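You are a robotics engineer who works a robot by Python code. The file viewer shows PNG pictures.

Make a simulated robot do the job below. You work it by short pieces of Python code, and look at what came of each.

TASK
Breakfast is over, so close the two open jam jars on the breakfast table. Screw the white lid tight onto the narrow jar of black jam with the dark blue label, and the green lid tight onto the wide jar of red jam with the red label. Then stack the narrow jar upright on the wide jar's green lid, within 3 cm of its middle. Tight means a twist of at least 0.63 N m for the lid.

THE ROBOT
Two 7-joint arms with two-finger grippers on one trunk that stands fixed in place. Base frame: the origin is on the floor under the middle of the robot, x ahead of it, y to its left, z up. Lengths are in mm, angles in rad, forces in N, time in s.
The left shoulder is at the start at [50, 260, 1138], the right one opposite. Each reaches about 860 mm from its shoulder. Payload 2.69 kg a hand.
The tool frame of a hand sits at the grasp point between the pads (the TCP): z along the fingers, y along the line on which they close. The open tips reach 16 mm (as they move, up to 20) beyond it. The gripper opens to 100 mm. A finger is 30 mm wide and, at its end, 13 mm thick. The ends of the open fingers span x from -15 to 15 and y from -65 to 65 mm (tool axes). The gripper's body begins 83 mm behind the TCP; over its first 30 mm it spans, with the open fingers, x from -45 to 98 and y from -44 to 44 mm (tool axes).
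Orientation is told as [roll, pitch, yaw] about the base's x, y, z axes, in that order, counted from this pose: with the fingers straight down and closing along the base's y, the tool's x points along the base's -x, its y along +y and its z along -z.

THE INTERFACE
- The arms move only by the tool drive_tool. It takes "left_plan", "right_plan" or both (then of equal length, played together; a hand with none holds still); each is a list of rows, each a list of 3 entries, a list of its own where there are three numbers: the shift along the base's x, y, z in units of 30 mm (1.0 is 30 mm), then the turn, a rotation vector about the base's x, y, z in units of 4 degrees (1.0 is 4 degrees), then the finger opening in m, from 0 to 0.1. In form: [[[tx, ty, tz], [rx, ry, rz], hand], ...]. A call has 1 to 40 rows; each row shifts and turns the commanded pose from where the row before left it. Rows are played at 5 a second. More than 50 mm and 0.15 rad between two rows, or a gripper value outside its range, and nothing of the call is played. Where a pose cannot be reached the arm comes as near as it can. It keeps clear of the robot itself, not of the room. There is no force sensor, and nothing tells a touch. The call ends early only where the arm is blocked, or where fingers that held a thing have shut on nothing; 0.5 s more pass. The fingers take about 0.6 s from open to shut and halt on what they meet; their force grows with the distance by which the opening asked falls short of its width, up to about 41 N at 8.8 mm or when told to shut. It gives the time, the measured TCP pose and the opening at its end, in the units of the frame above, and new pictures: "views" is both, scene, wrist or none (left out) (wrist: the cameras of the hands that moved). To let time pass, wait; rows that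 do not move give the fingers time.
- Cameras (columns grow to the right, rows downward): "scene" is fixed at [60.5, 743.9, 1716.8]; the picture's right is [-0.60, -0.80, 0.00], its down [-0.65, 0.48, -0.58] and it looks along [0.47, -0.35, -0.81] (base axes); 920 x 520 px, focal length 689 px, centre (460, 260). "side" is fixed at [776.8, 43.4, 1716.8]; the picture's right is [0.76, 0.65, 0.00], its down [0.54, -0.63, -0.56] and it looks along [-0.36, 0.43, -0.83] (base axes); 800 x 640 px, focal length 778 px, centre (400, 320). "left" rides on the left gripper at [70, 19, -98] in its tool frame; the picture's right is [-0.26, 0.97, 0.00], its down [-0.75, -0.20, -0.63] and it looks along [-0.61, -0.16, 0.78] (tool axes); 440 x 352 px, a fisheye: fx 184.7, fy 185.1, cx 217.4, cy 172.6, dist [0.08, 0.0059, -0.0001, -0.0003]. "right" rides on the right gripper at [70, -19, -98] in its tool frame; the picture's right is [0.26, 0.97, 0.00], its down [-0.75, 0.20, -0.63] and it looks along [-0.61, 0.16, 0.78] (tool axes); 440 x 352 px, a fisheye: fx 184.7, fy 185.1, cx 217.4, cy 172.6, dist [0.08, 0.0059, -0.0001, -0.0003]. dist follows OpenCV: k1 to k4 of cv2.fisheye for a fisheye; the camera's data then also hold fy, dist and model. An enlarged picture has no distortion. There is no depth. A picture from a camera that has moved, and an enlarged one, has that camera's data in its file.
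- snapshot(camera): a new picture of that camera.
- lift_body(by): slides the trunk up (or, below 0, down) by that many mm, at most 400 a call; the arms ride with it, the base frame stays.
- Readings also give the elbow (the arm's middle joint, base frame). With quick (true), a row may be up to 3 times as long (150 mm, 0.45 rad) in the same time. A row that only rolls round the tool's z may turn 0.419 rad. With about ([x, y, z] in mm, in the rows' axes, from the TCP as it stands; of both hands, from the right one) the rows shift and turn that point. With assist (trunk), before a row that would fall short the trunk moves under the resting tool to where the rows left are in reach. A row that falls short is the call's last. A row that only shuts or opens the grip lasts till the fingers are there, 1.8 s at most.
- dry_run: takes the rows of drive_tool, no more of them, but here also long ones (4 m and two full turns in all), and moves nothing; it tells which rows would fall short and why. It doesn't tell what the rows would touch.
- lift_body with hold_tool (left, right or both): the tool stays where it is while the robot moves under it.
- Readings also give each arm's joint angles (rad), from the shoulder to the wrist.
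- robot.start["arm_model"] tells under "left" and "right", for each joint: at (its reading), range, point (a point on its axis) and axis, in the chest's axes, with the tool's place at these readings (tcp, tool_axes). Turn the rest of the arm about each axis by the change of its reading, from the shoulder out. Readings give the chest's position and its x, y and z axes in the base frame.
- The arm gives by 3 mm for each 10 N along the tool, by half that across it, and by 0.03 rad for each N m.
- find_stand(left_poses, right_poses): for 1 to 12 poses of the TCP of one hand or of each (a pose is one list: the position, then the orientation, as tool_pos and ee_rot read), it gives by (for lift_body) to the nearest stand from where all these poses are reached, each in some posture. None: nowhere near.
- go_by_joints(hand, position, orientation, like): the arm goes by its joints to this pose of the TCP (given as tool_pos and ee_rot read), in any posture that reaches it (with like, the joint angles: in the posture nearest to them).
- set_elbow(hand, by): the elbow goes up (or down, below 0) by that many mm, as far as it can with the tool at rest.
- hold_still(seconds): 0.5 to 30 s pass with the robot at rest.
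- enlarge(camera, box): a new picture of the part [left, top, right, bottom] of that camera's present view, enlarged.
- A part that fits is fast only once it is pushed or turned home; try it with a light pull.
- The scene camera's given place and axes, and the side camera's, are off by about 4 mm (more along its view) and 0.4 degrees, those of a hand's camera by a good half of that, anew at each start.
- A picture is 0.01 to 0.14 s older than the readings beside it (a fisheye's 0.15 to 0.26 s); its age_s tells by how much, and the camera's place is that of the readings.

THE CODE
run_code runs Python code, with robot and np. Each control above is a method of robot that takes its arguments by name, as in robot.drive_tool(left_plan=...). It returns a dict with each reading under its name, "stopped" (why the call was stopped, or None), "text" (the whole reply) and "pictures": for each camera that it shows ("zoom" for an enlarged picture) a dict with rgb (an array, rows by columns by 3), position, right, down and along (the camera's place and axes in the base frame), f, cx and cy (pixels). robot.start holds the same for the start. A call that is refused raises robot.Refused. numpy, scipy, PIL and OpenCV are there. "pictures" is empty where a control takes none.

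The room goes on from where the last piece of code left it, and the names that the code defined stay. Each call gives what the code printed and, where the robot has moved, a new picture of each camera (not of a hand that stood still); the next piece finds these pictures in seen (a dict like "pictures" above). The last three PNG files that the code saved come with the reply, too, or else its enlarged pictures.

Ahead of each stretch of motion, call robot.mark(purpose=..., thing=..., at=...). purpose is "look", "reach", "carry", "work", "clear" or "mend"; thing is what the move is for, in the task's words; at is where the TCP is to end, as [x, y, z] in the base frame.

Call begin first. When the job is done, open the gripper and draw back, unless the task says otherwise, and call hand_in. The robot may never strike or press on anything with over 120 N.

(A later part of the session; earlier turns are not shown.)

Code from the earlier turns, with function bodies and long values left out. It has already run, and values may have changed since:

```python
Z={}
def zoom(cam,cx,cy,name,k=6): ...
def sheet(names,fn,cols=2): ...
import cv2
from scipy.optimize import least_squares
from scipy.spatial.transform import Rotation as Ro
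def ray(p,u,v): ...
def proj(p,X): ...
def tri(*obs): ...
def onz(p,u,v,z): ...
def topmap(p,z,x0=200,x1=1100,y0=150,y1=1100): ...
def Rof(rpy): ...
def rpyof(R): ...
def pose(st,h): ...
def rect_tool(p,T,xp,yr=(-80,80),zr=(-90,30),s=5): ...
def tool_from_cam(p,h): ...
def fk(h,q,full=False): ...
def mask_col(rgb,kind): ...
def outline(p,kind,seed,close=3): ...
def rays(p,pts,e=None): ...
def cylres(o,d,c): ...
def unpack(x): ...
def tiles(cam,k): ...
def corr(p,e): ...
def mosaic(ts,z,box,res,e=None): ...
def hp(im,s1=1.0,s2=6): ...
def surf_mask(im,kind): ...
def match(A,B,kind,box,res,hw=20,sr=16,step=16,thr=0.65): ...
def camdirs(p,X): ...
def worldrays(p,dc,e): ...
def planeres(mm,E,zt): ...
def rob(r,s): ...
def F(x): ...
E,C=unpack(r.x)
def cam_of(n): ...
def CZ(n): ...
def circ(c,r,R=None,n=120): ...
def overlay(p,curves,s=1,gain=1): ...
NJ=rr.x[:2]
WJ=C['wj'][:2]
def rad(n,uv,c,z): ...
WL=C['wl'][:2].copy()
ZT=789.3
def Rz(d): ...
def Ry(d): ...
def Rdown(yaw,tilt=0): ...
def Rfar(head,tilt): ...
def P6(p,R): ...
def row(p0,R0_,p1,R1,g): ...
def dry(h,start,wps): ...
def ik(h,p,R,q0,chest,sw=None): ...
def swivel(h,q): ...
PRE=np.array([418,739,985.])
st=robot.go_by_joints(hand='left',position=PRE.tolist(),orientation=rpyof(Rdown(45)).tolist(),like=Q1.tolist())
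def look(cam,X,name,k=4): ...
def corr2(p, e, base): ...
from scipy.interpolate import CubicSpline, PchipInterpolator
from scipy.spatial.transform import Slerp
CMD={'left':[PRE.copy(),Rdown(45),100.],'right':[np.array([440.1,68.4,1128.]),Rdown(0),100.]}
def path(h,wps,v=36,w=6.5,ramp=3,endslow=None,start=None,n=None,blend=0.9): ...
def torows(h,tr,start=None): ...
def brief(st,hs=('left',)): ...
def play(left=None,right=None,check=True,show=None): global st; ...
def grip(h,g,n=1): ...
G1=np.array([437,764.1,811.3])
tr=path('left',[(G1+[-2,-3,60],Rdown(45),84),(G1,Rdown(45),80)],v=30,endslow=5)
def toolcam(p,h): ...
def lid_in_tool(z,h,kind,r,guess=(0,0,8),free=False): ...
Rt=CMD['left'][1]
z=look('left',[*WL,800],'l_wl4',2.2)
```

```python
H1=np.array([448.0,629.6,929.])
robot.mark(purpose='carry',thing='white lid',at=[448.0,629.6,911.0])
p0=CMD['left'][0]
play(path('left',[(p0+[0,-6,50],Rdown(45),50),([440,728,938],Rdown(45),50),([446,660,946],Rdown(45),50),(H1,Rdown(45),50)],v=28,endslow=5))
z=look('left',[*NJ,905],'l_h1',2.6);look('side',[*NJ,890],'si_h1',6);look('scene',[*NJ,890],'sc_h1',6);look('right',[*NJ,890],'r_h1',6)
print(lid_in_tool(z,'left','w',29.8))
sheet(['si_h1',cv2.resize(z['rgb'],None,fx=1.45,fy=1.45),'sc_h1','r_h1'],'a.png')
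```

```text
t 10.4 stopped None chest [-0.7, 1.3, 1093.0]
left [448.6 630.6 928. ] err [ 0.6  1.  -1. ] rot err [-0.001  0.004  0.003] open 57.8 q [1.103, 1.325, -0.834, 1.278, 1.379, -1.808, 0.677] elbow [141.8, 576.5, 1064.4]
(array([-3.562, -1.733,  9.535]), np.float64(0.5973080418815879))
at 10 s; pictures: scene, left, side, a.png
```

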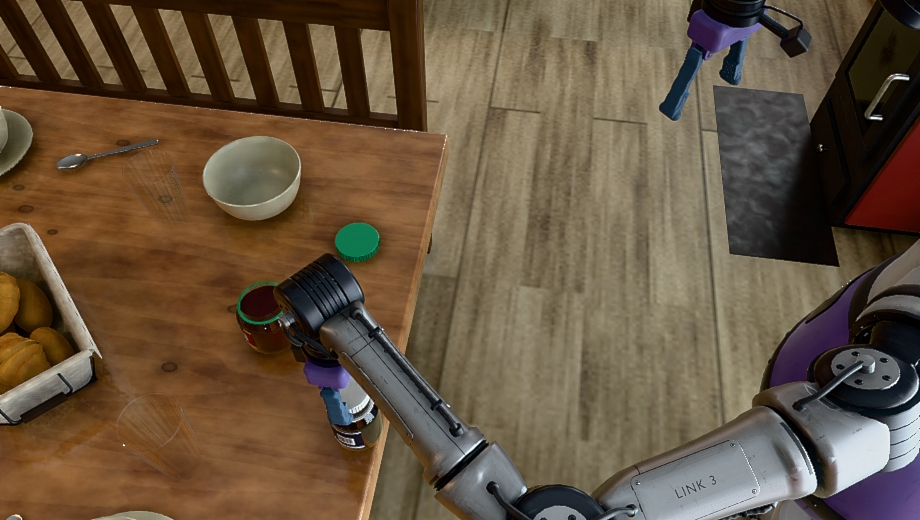

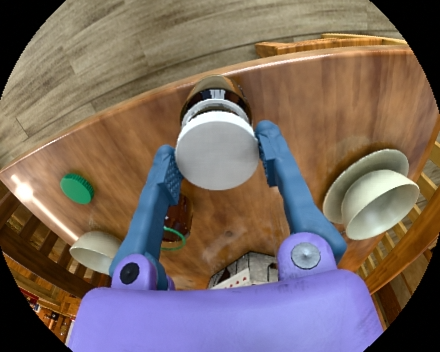

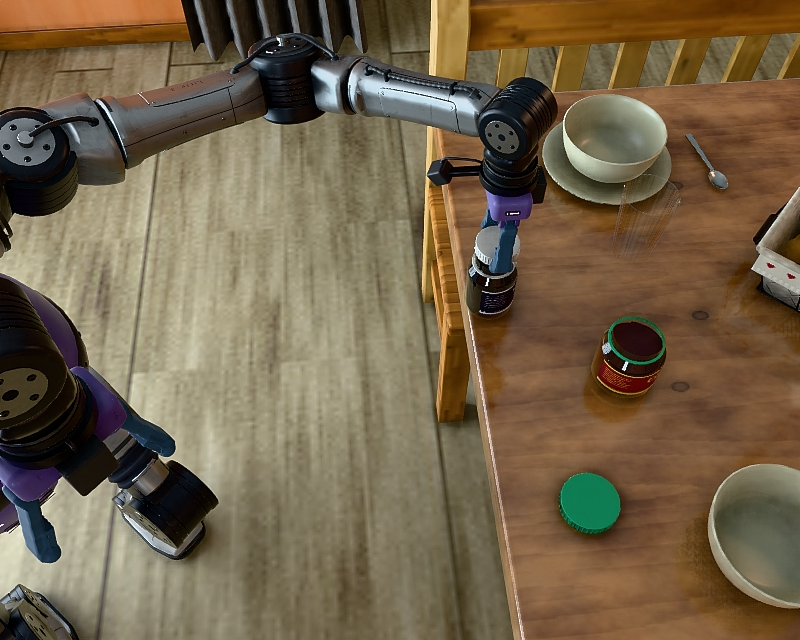

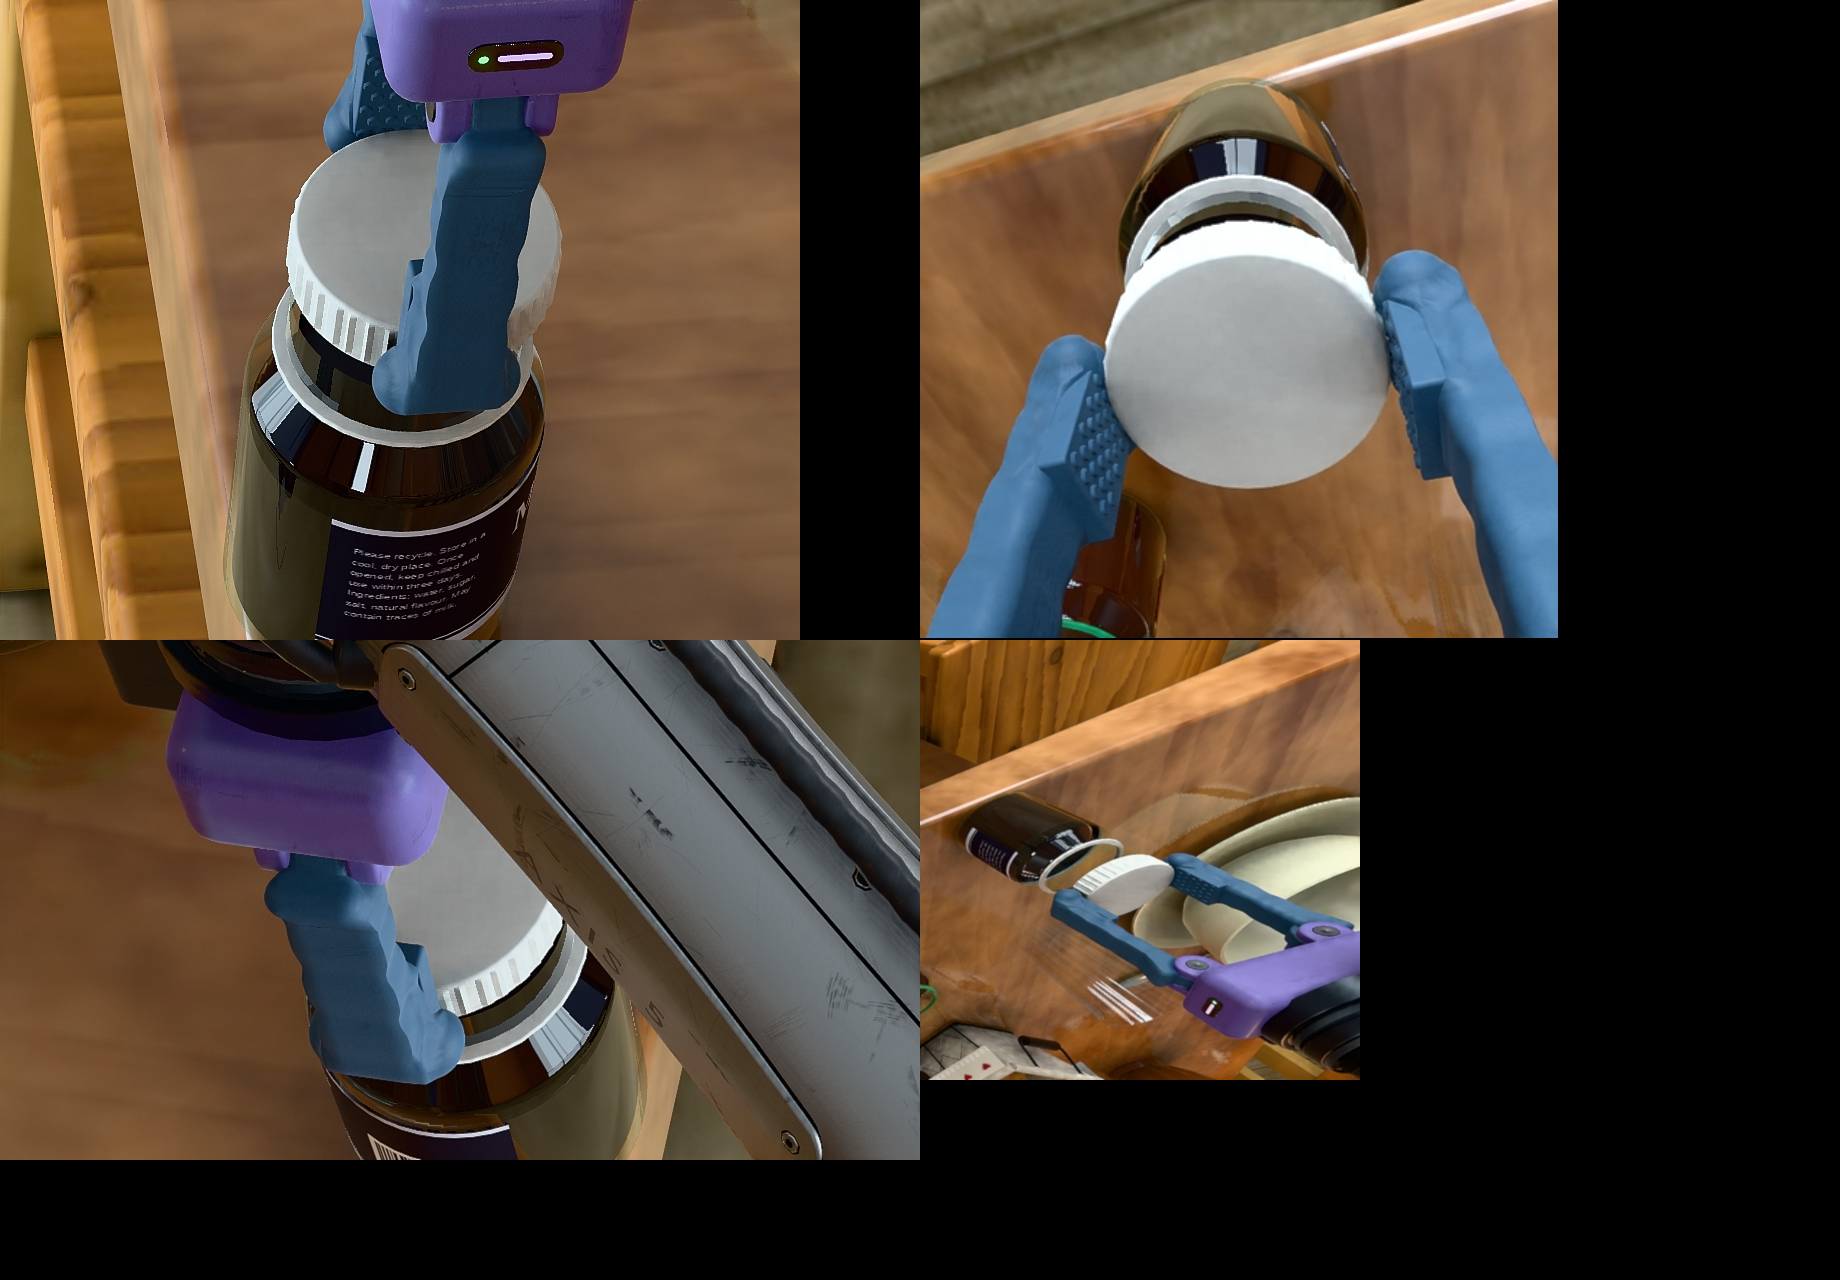

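```python
from scipy.ndimage import map_coordinates
def snap(p,c,kind,rng=8,n=140):
    pts=np.vstack([proj(p,circ([c[0],c[1],c[2]],c[4],n=n)),proj(p,circ([c[0],c[1],c[3]],c[4],n=n))])
    hull=cv2.convexHull(pts.astype(np.float32))[:,0].astype(float);ctr=hull.mean(0)
    m=cv2.morphologyEx(mask_col(p['rgb'],kind).astype(np.uint8),cv2.MORPH_CLOSE,np.ones((3,3),np.uint8)).astype(np.float32);m=cv2.GaussianBlur(m,(0,0),.8);out=[]
    a=p['rgb'].astype(np.float32)
    for i,q in enumerate(hull):
        t=hull[(i+1)%len(hull)]-hull[i-1];nn=np.array([t[1],-t[0]]);nn/=np.linalg.norm(nn)+1e-9
        if nn@(q-ctr)<0:nn=-nn
        s=np.arange(-rng,rng,.25);uv=q+s[:,None]*nn-.5;v=map_coordinates(m,[uv[:,1],uv[:,0]],order=1)
        k=np.where((v[:-1]>=.5)&(v[1:]<.5))[0]
        if len(k):
            k=k[np.argmin(abs(s[k]))]
            col=np.array([map_coordinates(a[...,j],[uv[:,1],uv[:,0]],order=1) for j in range(3)]);g=(np.diff(col,axis=1)**2).sum(0)*(abs(np.arange(len(s)-1)-k)<=8)
            out.append(q+((g*(s[:-1]+.125)).sum()/(g.sum()+1e-9))*nn)
    return np.array(out)
def fitcyl(ps,c,kind,free=(0,1,2),rngs=(10,5,3)):
    c=np.array(c,float);h=c[3]-c[2]
    def mk(x):
        d=c.copy();d[list(free)]=x
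        if 3 not in free:d[3]=d[2]+h
        return d
    for rg in rngs:
        S=[(p,snap(p,c,kind,rg)) for p in ps];RS=[rays(p,s) for p,s in S if len(s)>3]
        rr=least_squares(lambda x:np.concatenate([cylres(o,d,mk(x)) for o,d in RS]),c[list(free)],loss='cauchy',f_scale=.3);c=mk(rr.x)
    return c,[len(s) for p,s in S],round(float(np.median(abs(rr.fun))),2)
def cyl(c): return [circ([c[0],c[1],c[2]],c[4]),circ([c[0],c[1],c[3]],c[4])]
print('lid0',fitcyl([CZ('si_wl'),CZ('sc_wl')],C['wl'],'w',(0,1,2,3,4)))
print('glid0',fitcyl([CZ('si_gl'),CZ('sc_gl')],C['gl'],'g',(0,1,2,3,4)))
RN=fitcyl([CZ('si_nj'),CZ('sc_nj')],[*NJ,882.5,884,29.3],'w',(0,1,2,3,4));print('ring',RN)
RW=fitcyl([CZ('si_wj'),CZ('sc_wj')],[*WJ,870,872,36.5],'g',(0,1,2,3,4));print('gring',RW)
L=fitcyl([CZ('si_h1'),CZ('sc_h1')],[*NJ,907,920.5,29.7],'w');print('lid',L)
q=toolcam(Z['l_h1'],'left')
Lt=fitcyl([q],[-1,-1.3,7.5,21,29.7],'w');print('lid tool',Lt)
Rt_=fitcyl([q],[-1,-1.3,45,46.5,29.5],'w',(0,1));print('ring tool',Rt_)
sheet([overlay(CZ('si_h1'),cyl(L[0])),overlay(q,cyl(Lt[0])+cyl(Rt_[0]),1.45),overlay(CZ('sc_h1'),cyl(L[0]))],'a.png')
```

```text
lid0 (array([436.393, 763.691, 789.432, 803.082,  29.679]), [119, 136], 0.08)
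glid0 (array([727.086, 460.255, 789.451, 802.98 ,  36.47 ]), [138, 141], 0.09)
ring (array([446.651, 629.42 , 882.601, 883.591,  29.708]), [136, 141], 0.04)
gring (array([659.41 , 651.805, 870.548, 871.589,  36.442]), [141, 141], 0.05)
lid (array([447.127, 631.316, 907.299, 920.799,  29.7  ]), [75, 30], 0.08)
lid tool (array([-1.488, -1.258,  7.433, 20.933, 29.7  ]), [112], 0.11)
ring tool (array([ 0.242, -2.227, 45.   , 46.5  , 29.5  ]), [65], 0.08)
at 10 s; pictures: a.png
```

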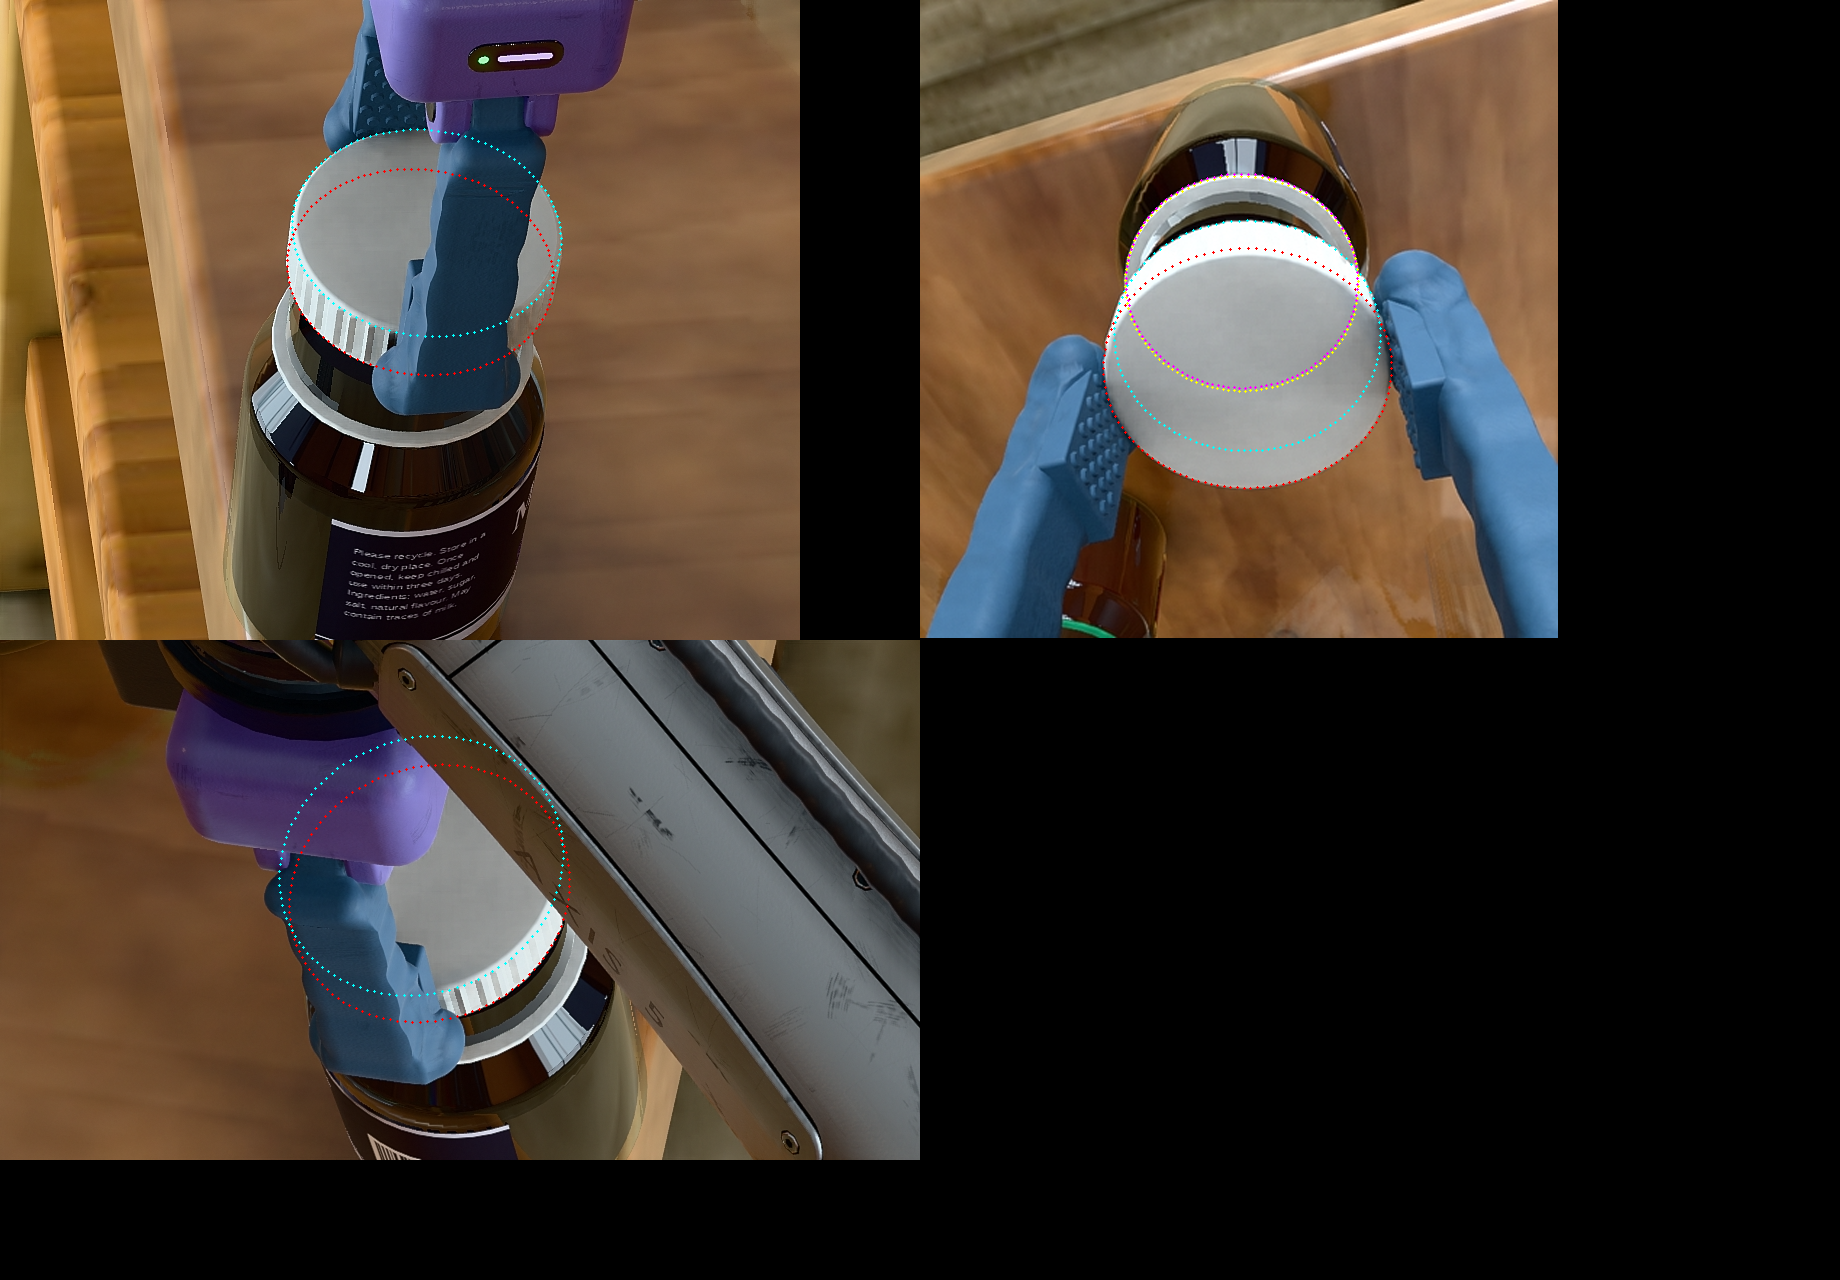

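```python
NJ=RN[0][:2].copy();WJ=RW[0][:2].copy()
p=H1+[-0.5,-1.9,0]
play(path('left',[(p+[0,0,-5],Rdown(45),50),(p+[0,0,-19.5],Rdown(45),50)],v=5,ramp=2,endslow=2))
def meas_n(tag,zg):
    z=look('left',[*NJ,900],'l_'+tag,2.6);look('side',[*NJ,875],'si_'+tag,6);look('scene',[*NJ,875],'sc_'+tag,6)
    L=fitcyl([CZ('si_'+tag),CZ('sc_'+tag)],[*NJ,zg,zg+13.6,29.7],'w');print('lid',L)
    q=toolcam(z,'left');Lt=fitcyl([q],[-1.5,-1.3,7.4,20.9,29.7],'w',rngs=(4,3));print('lid tool',Lt)
    look('right',[*NJ,890],'r_'+tag,10)
    sheet([overlay(CZ('si_'+tag),cyl(L[0])),overlay(q,[],1.45),overlay(CZ('sc_'+tag),cyl(L[0])),'r_'+tag],'a.png')
meas_n('s1',889)
```

```text
t 11.8 stopped None chest [-1.1, 0.9, 1093.1]
left [446.9 628.7 911.3] err [-0.6  1.   1.8] rot err [0.001 0.001 0.003] open 57.8 q [1.059, 1.333, -0.841, 1.293, 1.395, -1.759, 0.688] elbow [136.9, 575.4, 1060.1]
lid (array([446.353, 628.858, 890.936, 904.536,  29.7  ]), [60, 14], 0.09)
lid tool (array([-1.943, -1.428,  7.859, 21.359, 29.7  ]), [91], 0.08)
at 12 s; pictures: scene, left, side, a.png
```

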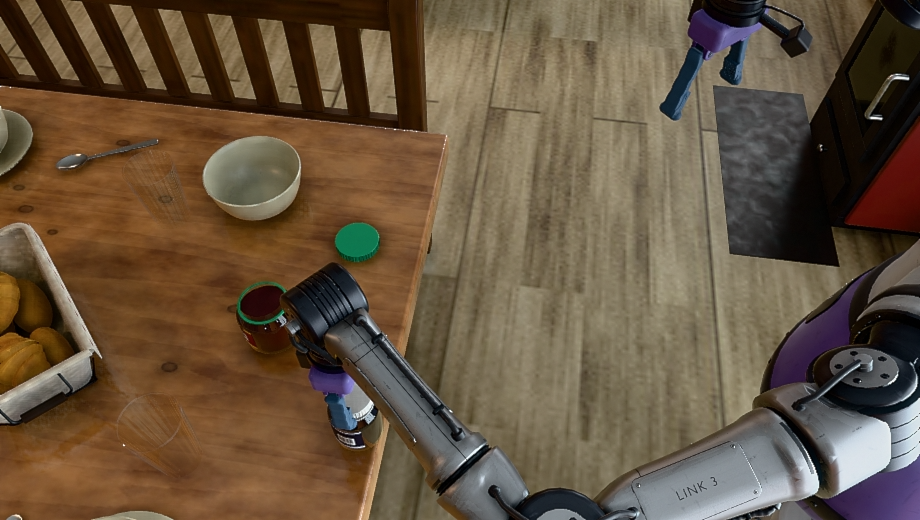

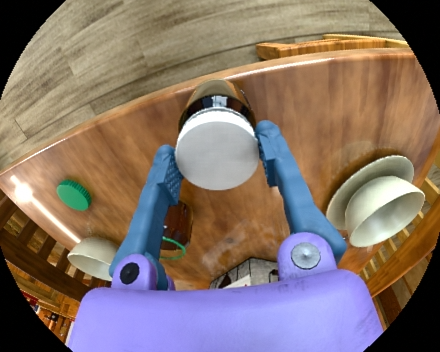

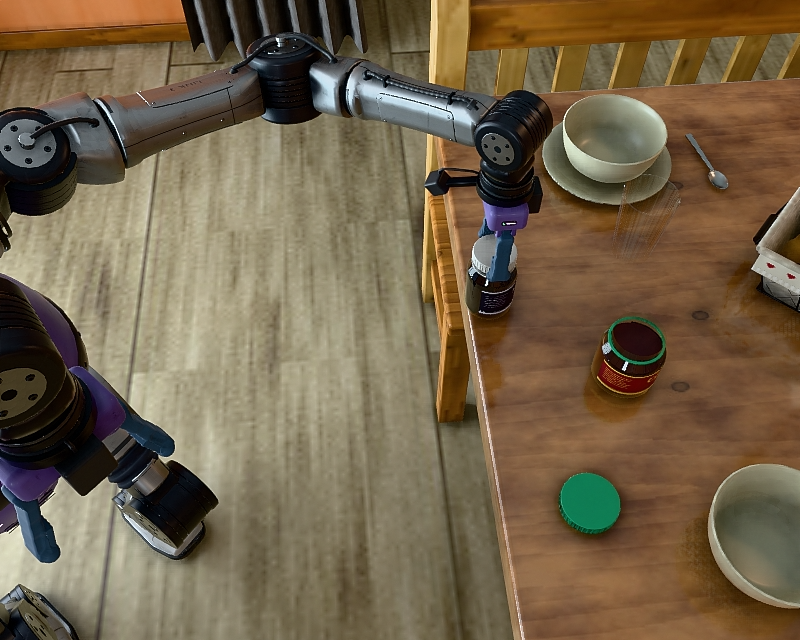

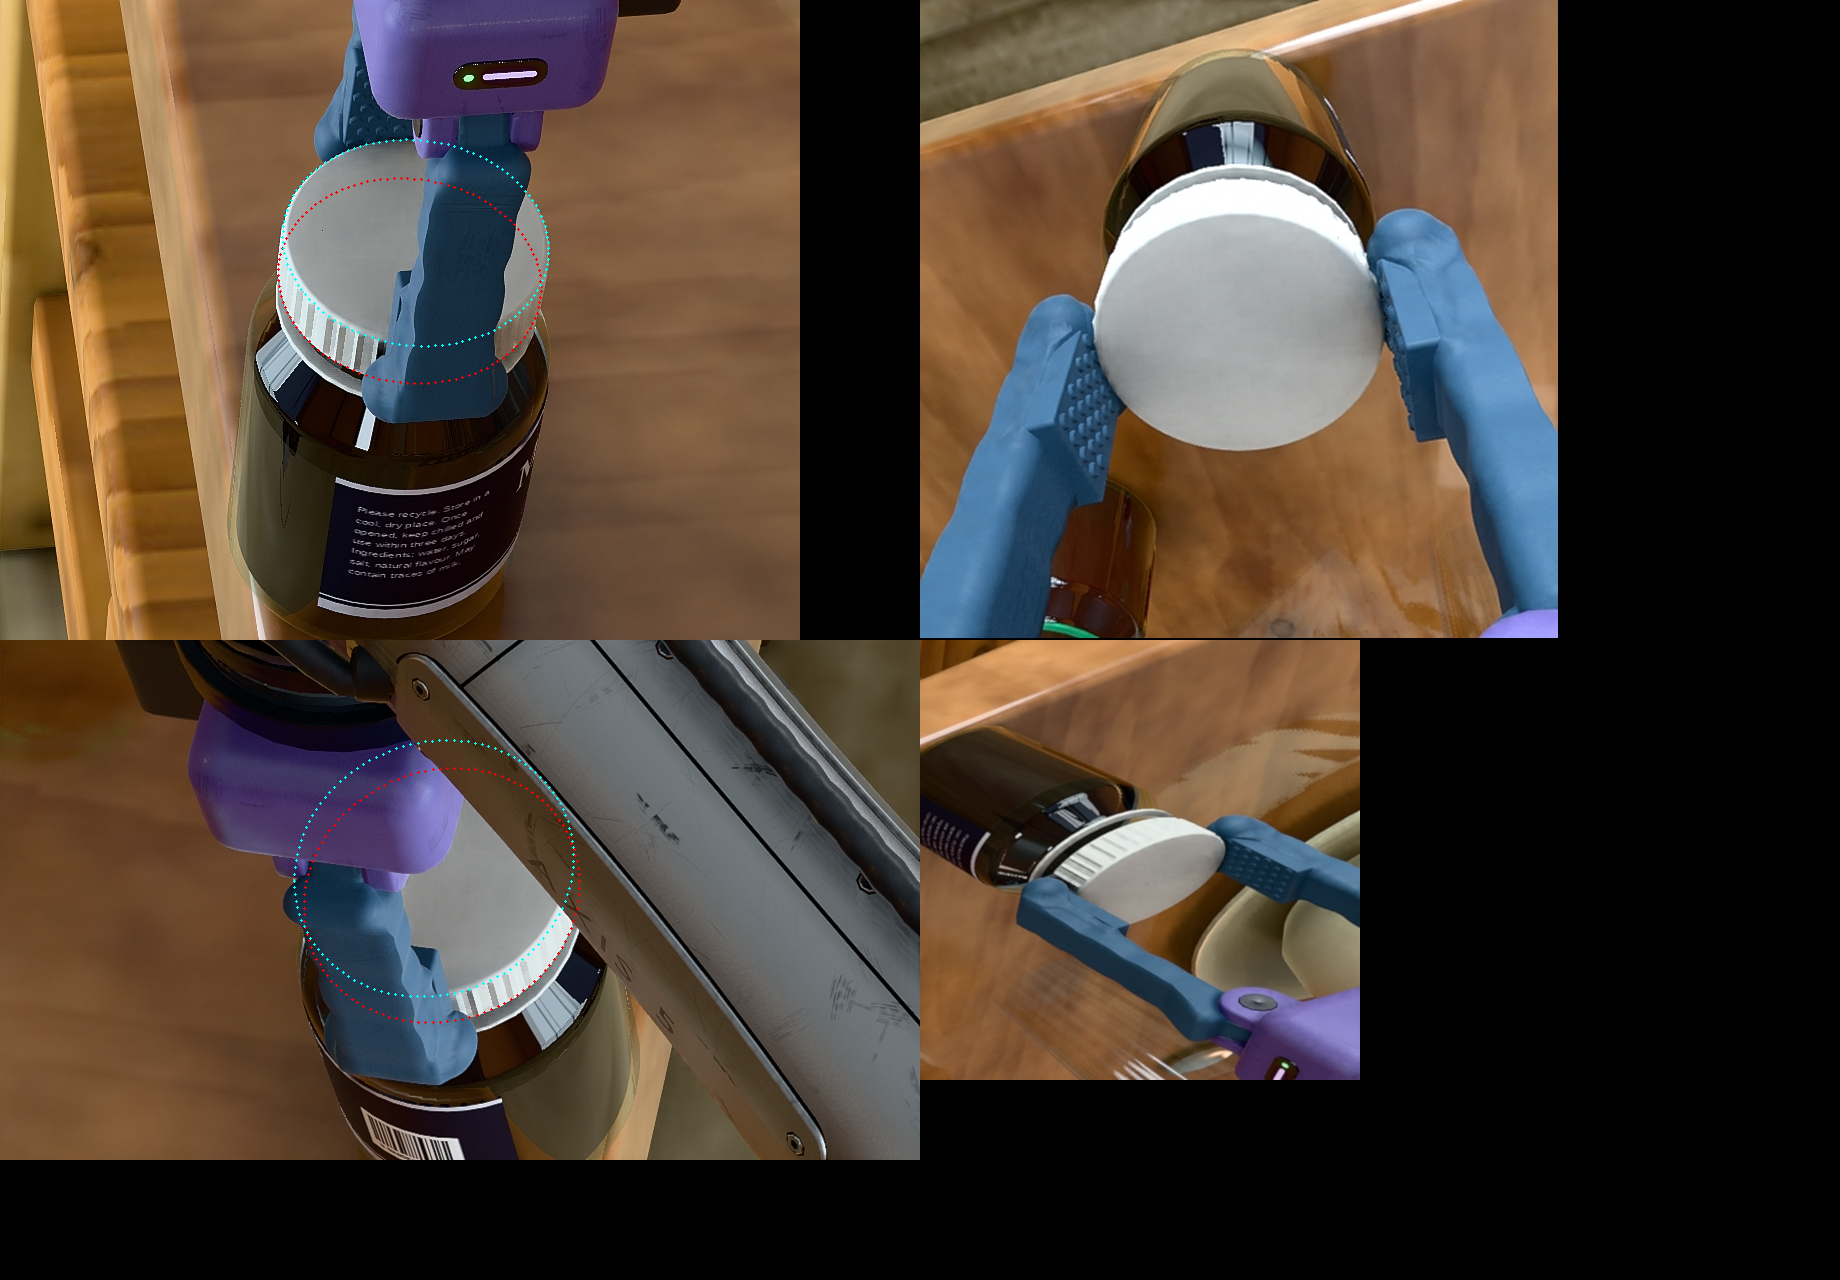

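```python
p=CMD['left'][0].copy()
robot.mark(purpose='work',thing='white lid',at=[float(v) for v in p+[0,0,-1]])
play(path('left',[(p+[0,0,-.5],Rdown(-45),50),(p+[0,0,-1],Rdown(-135),50)],w=8.2,ramp=2))
meas_n('s2',889)
```

```text
t 16.8 stopped None chest [0.3, -0.4, 1091.5]
left [447.  626.9 910.3] err [-0.5 -0.8  1.8] rot err [-0.001 -0.001  0.001] open 57.8 q [1.14, 1.356, -0.956, 1.304, 1.435, -1.73, -2.447] elbow [131.1, 577.9, 1064.2]
lid (array([445.144, 627.617, 886.461, 900.061,  29.7  ]), [26, 15], 0.23)
lid tool (array([-0.19 , -0.548,  6.719, 20.219, 29.7  ]), [36], 0.22)
at 17 s; pictures: scene, left, side, a.png
```

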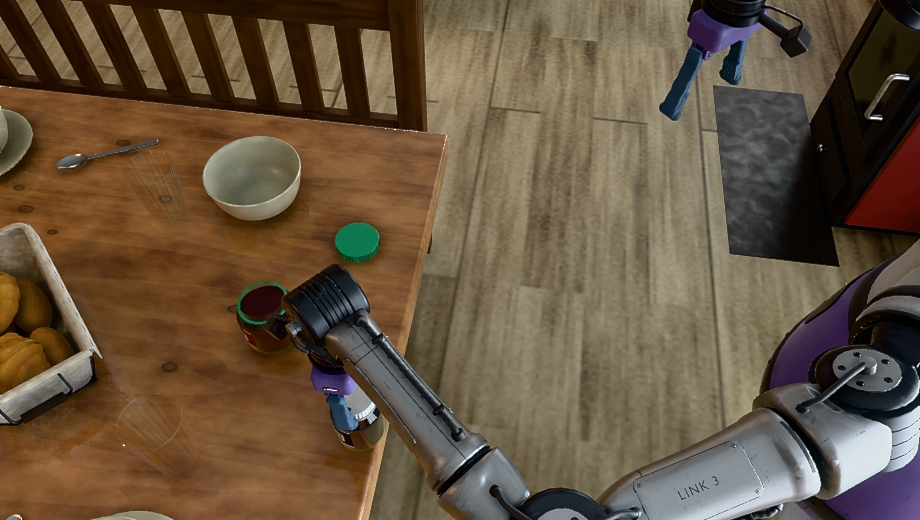

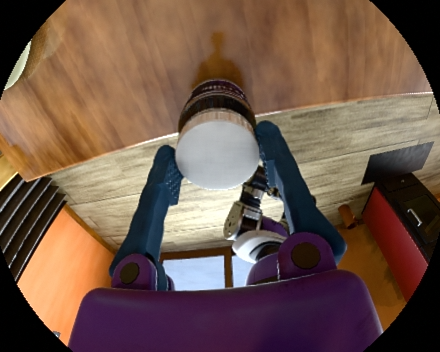

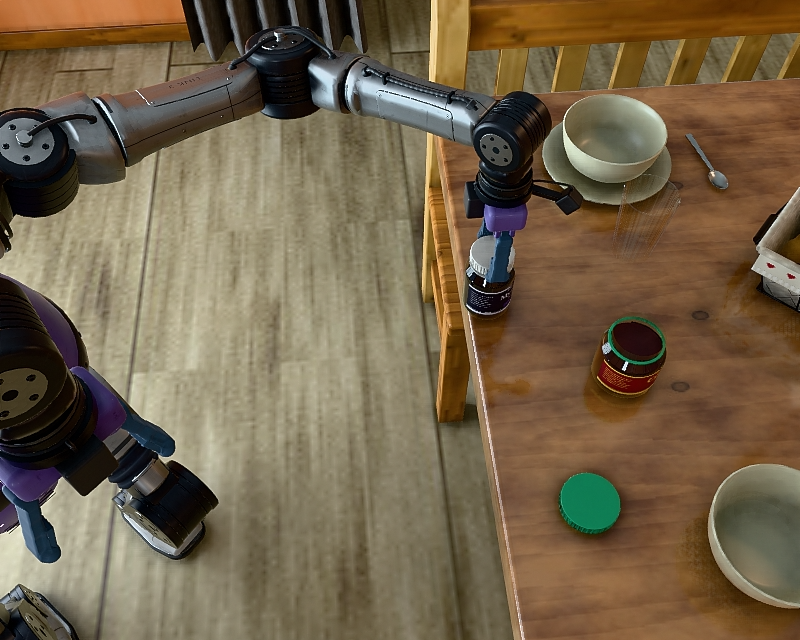

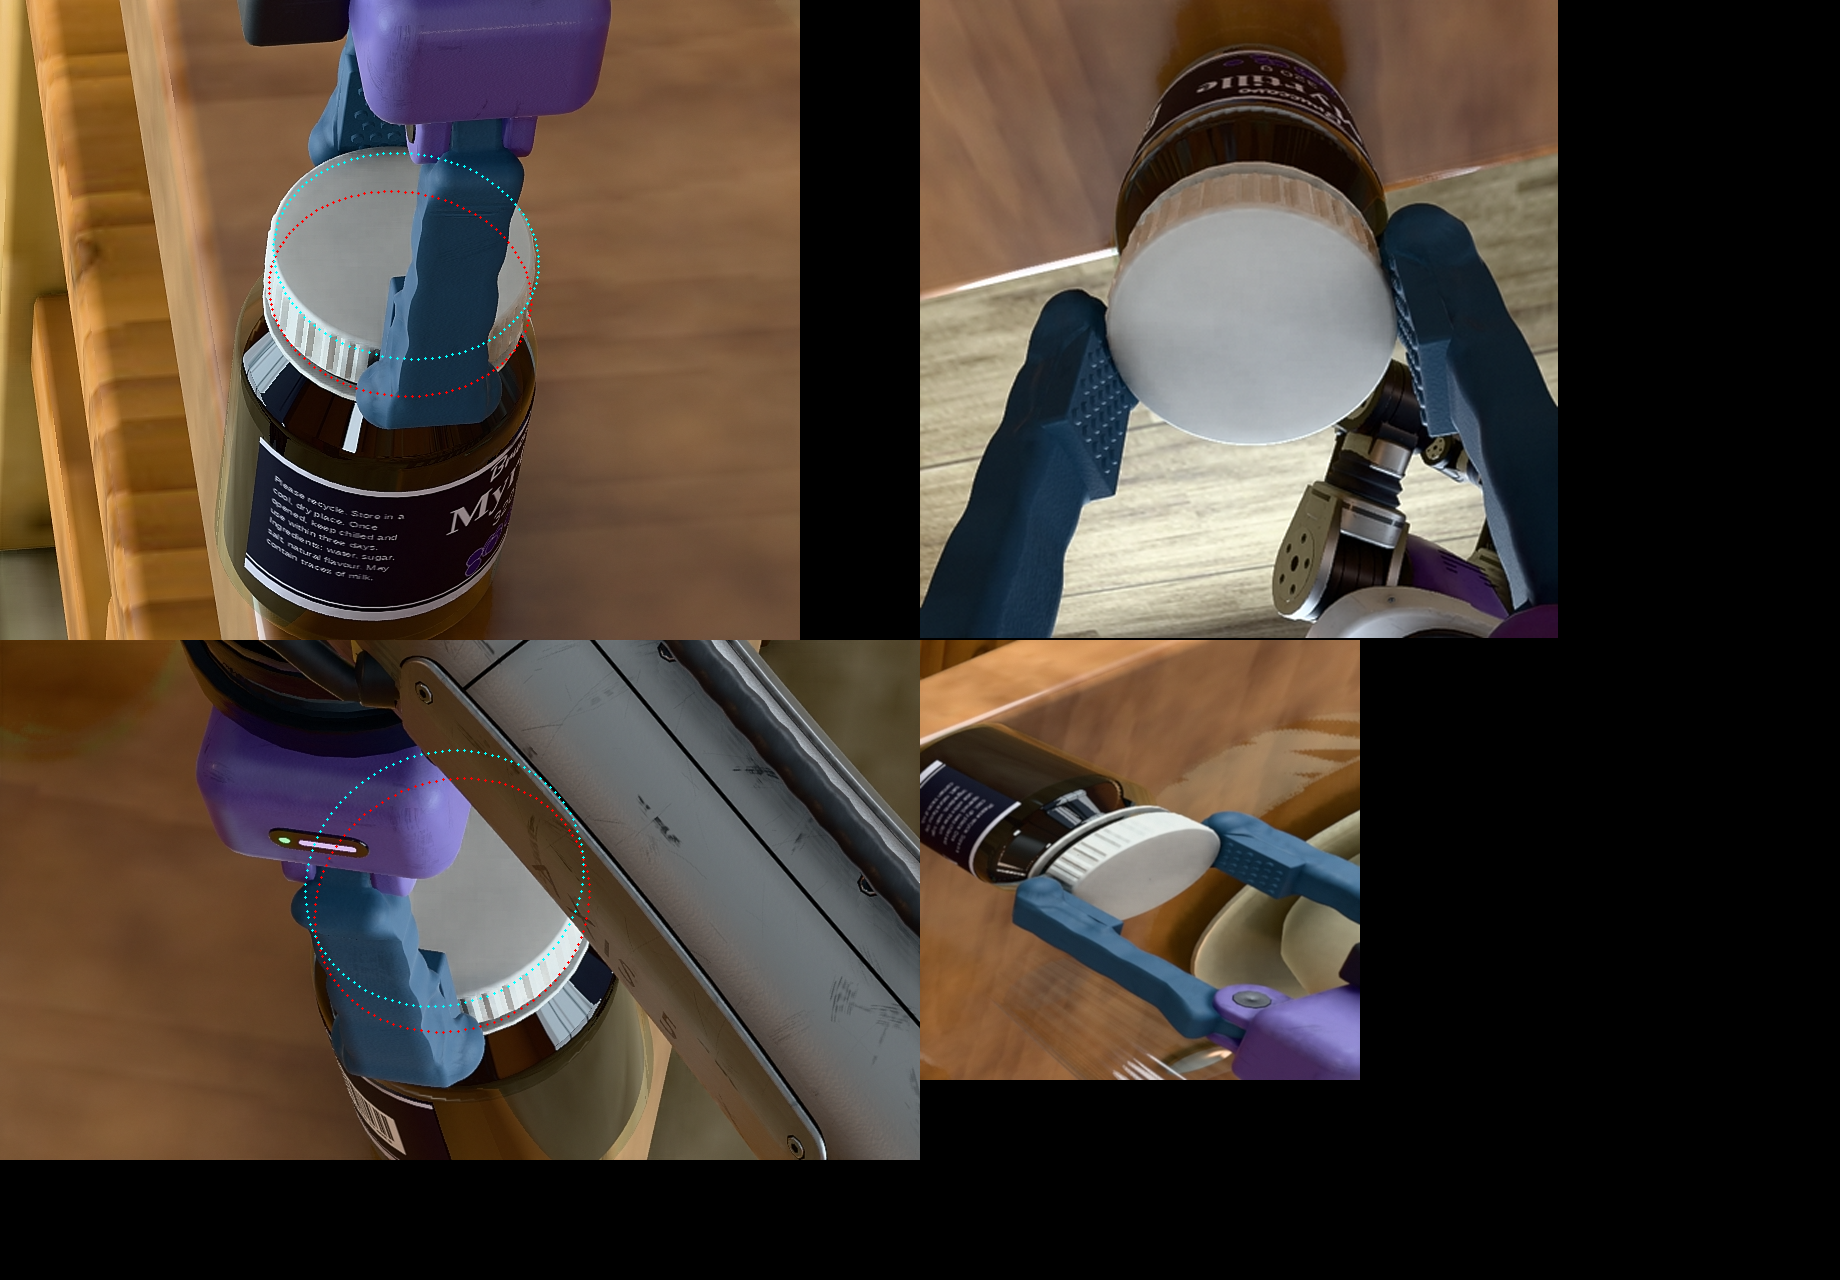

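```python
L=fitcyl([CZ('si_s2'),CZ('sc_s2')],[443.8,627.7,889,902.6,29.7],'w',rngs=(6,4,3));print(L)
NJ2=L[0][:2].copy()
e1=onz(CZ('si_s2'),150,50,ZT);e2=onz(CZ('si_s2'),262,630,ZT);t=(e2-e1)[:2];t/=np.linalg.norm(t);print('edge',e1,e2,'dist',abs(t[0]*(NJ2-e1[:2])[1]-t[1]*(NJ2-e1[:2])[0]))
def U(a): return np.array([np.cos(np.radians(a)),np.sin(np.radians(a)),0])
def rel(c,head,r,h): return np.array([c[0],c[1],ZT+h])+r*U(head)
wp=[(rel(NJ2,45,-22,116),Rfar(45,28),100),(rel(NJ2,45,-40,84),Rfar(45,58),100),(rel(NJ2,45,-34,47),Rfar(45,82),100)]
trA=path('left',wp,w=7,start=[CMD['left'][0],CMD['left'][1],100])
print(len(trA),robot.dry_run(left_plan=torows('left',trA))['text'])
M=np.array([500,120.])
print(dry('left',CMD['left'][:2],[w[:2] for w in wp]+[(rel(NJ2,45,2,44),Rfar(45,82)),(rel(NJ2,45,2,80),Rfar(45,82)),(rel([530,380],8,2,80),Rfar(8,82)),(rel(M,-30,2,70),Rfar(-30,82))]))
```

```text
(array([443.777, 627.768, 887.598, 901.198,  29.7  ]), [48, 13], 0.11)
edge [307.456 719.674 789.3  ] [442.63  590.998 789.3  ] dist 27.423598703542297
15 every row is in reach
every row is in reach
at 17 s; pictures: scene, side
```

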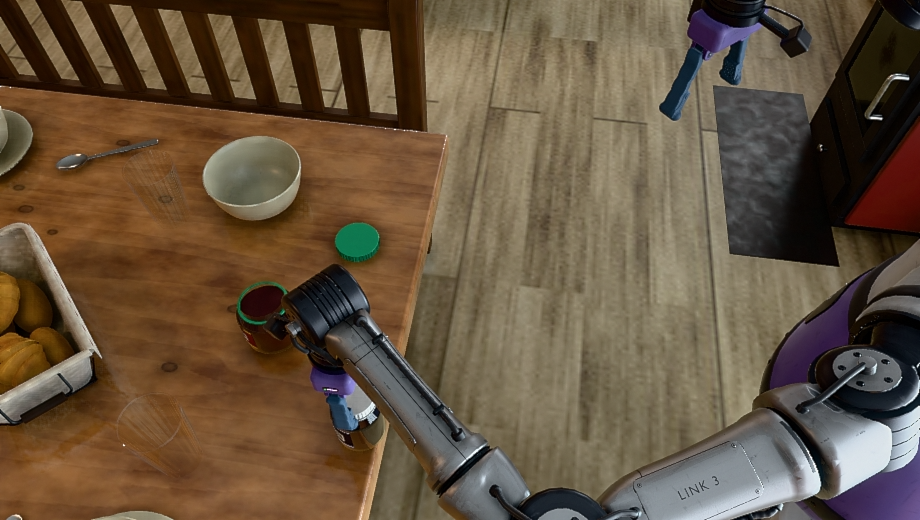

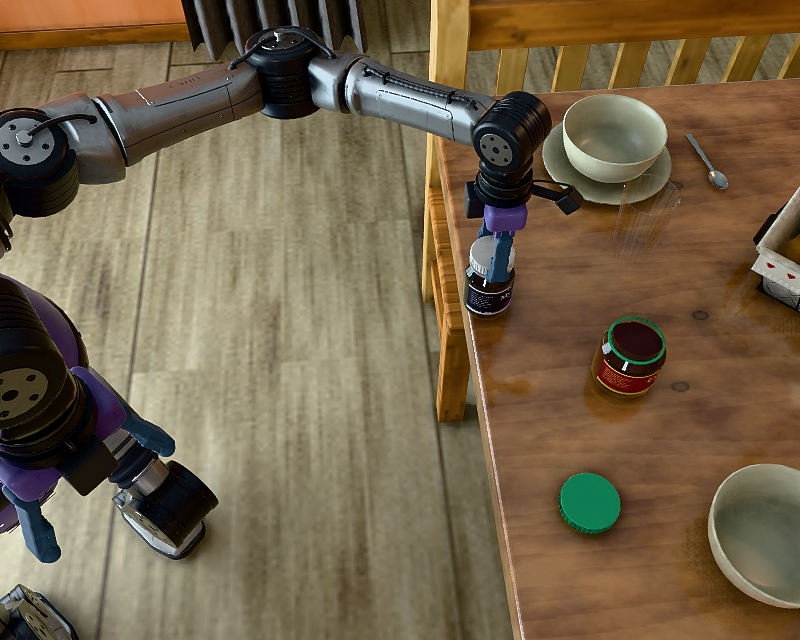

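```python
robot.mark(purpose='reach',thing='narrow jar',at=[float(v) for v in rel(NJ2,45,2,44)])
play(grip('left',100)+trA)
def meas_lid(tag,c,zg,kind='w',r=29.7,k=2.0):
    z=look('left',[*c,zg-25],'l_'+tag,k);look('side',[*c,zg-25],'si_'+tag,6);look('scene',[*c,zg-25],'sc_'+tag,6)
    L=fitcyl([CZ('si_'+tag),CZ('sc_'+tag)],[*c,zg,zg+13.6,r],kind);print('lid',L)
    sheet([overlay(CZ('si_'+tag),cyl(L[0])),overlay(z,[],1.45),overlay(CZ('sc_'+tag),cyl(L[0]))],'a.png');return L[0]
L=meas_lid('s3',NJ2,888.5)
```

```text
t 20.8 stopped None chest [0.3, -0.3, 1091.6]
left [420.  603.5 837.8] err [ 0.265 -0.226  1.5  ] rot err [-0.001  0.003 -0.002] open 99.6 q [0.688, 1.552, -1.473, 2.03, -0.417, -1.363, -0.908] elbow [70.8, 591.6, 1072.5]
lid (array([444.296, 626.679, 889.121, 902.721,  29.7  ]), [110, 81], 0.07)
at 21 s; pictures: scene, left, side, a.png
```

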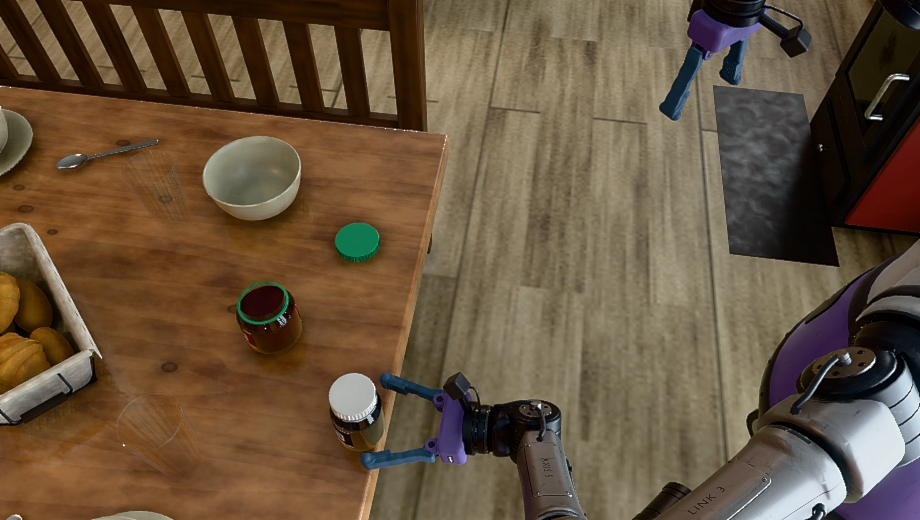

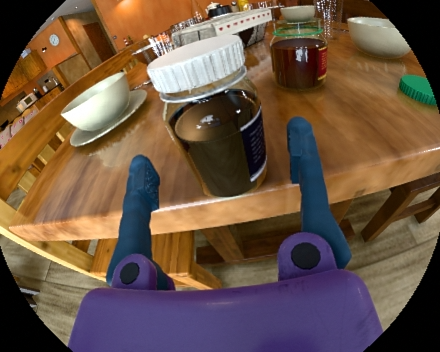

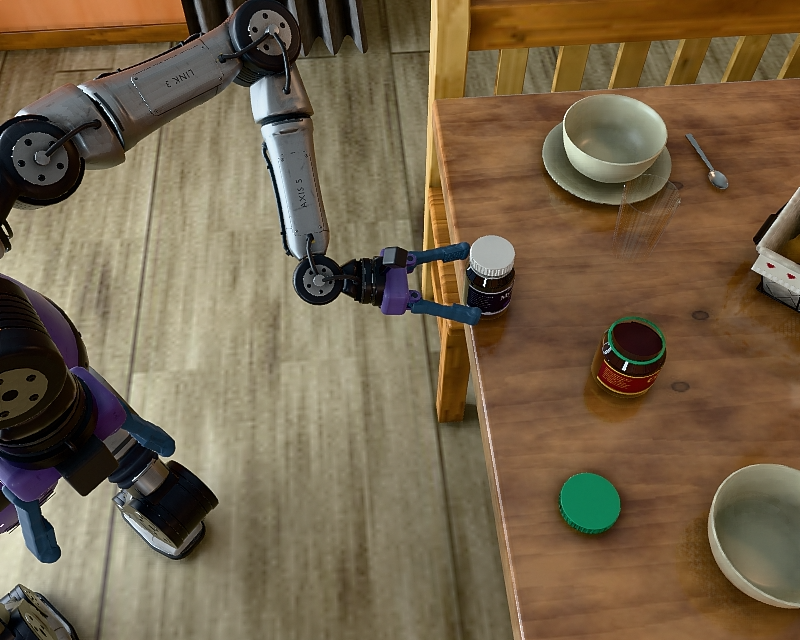

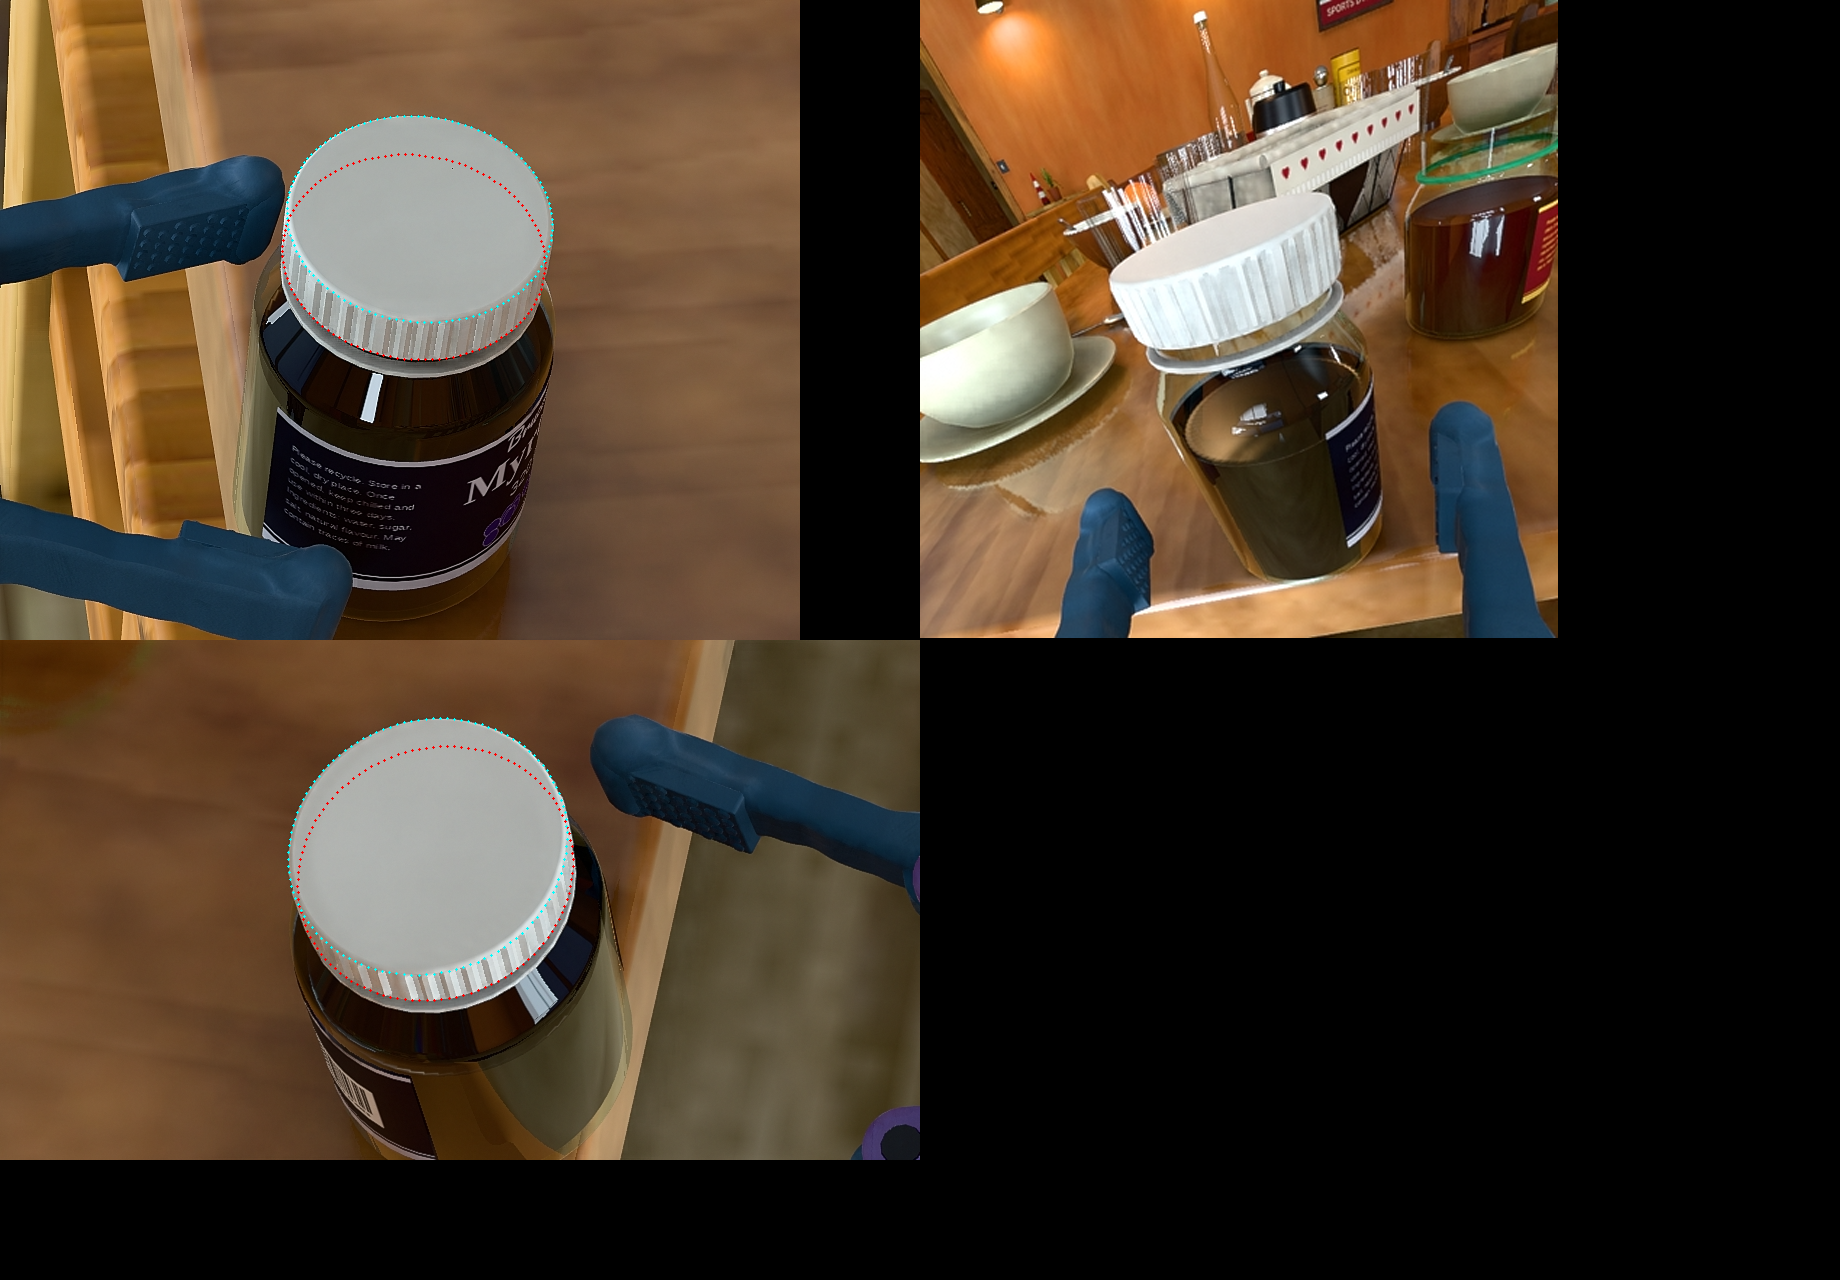

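```python
NJ2=L[:2].copy();OFF=np.array([0.5,0.2])
GN=rel(NJ2+OFF,45,2,44)
tr=path('left',[(GN,Rfar(45,82),100)],v=14,ramp=2)
play(tr+[(GN,Rfar(45,82),56)])
L=meas_lid('s4',NJ2,889)
```

```text
t 22.8 stopped None chest [0.4, -0.4, 1091.6]
left [446.2 628.5 834.9] err [-0.01   0.207  1.6  ] rot err [0.002 0.003 0.002] open 69.9 q [0.71, 1.515, -1.44, 1.911, -0.394, -1.265, -0.925] elbow [77.4, 586.2, 1065.8]
lid (array([444.038, 626.937, 889.146, 902.746,  29.7  ]), [117, 82], 0.07)
at 23 s; pictures: scene, left, side, a.png
```

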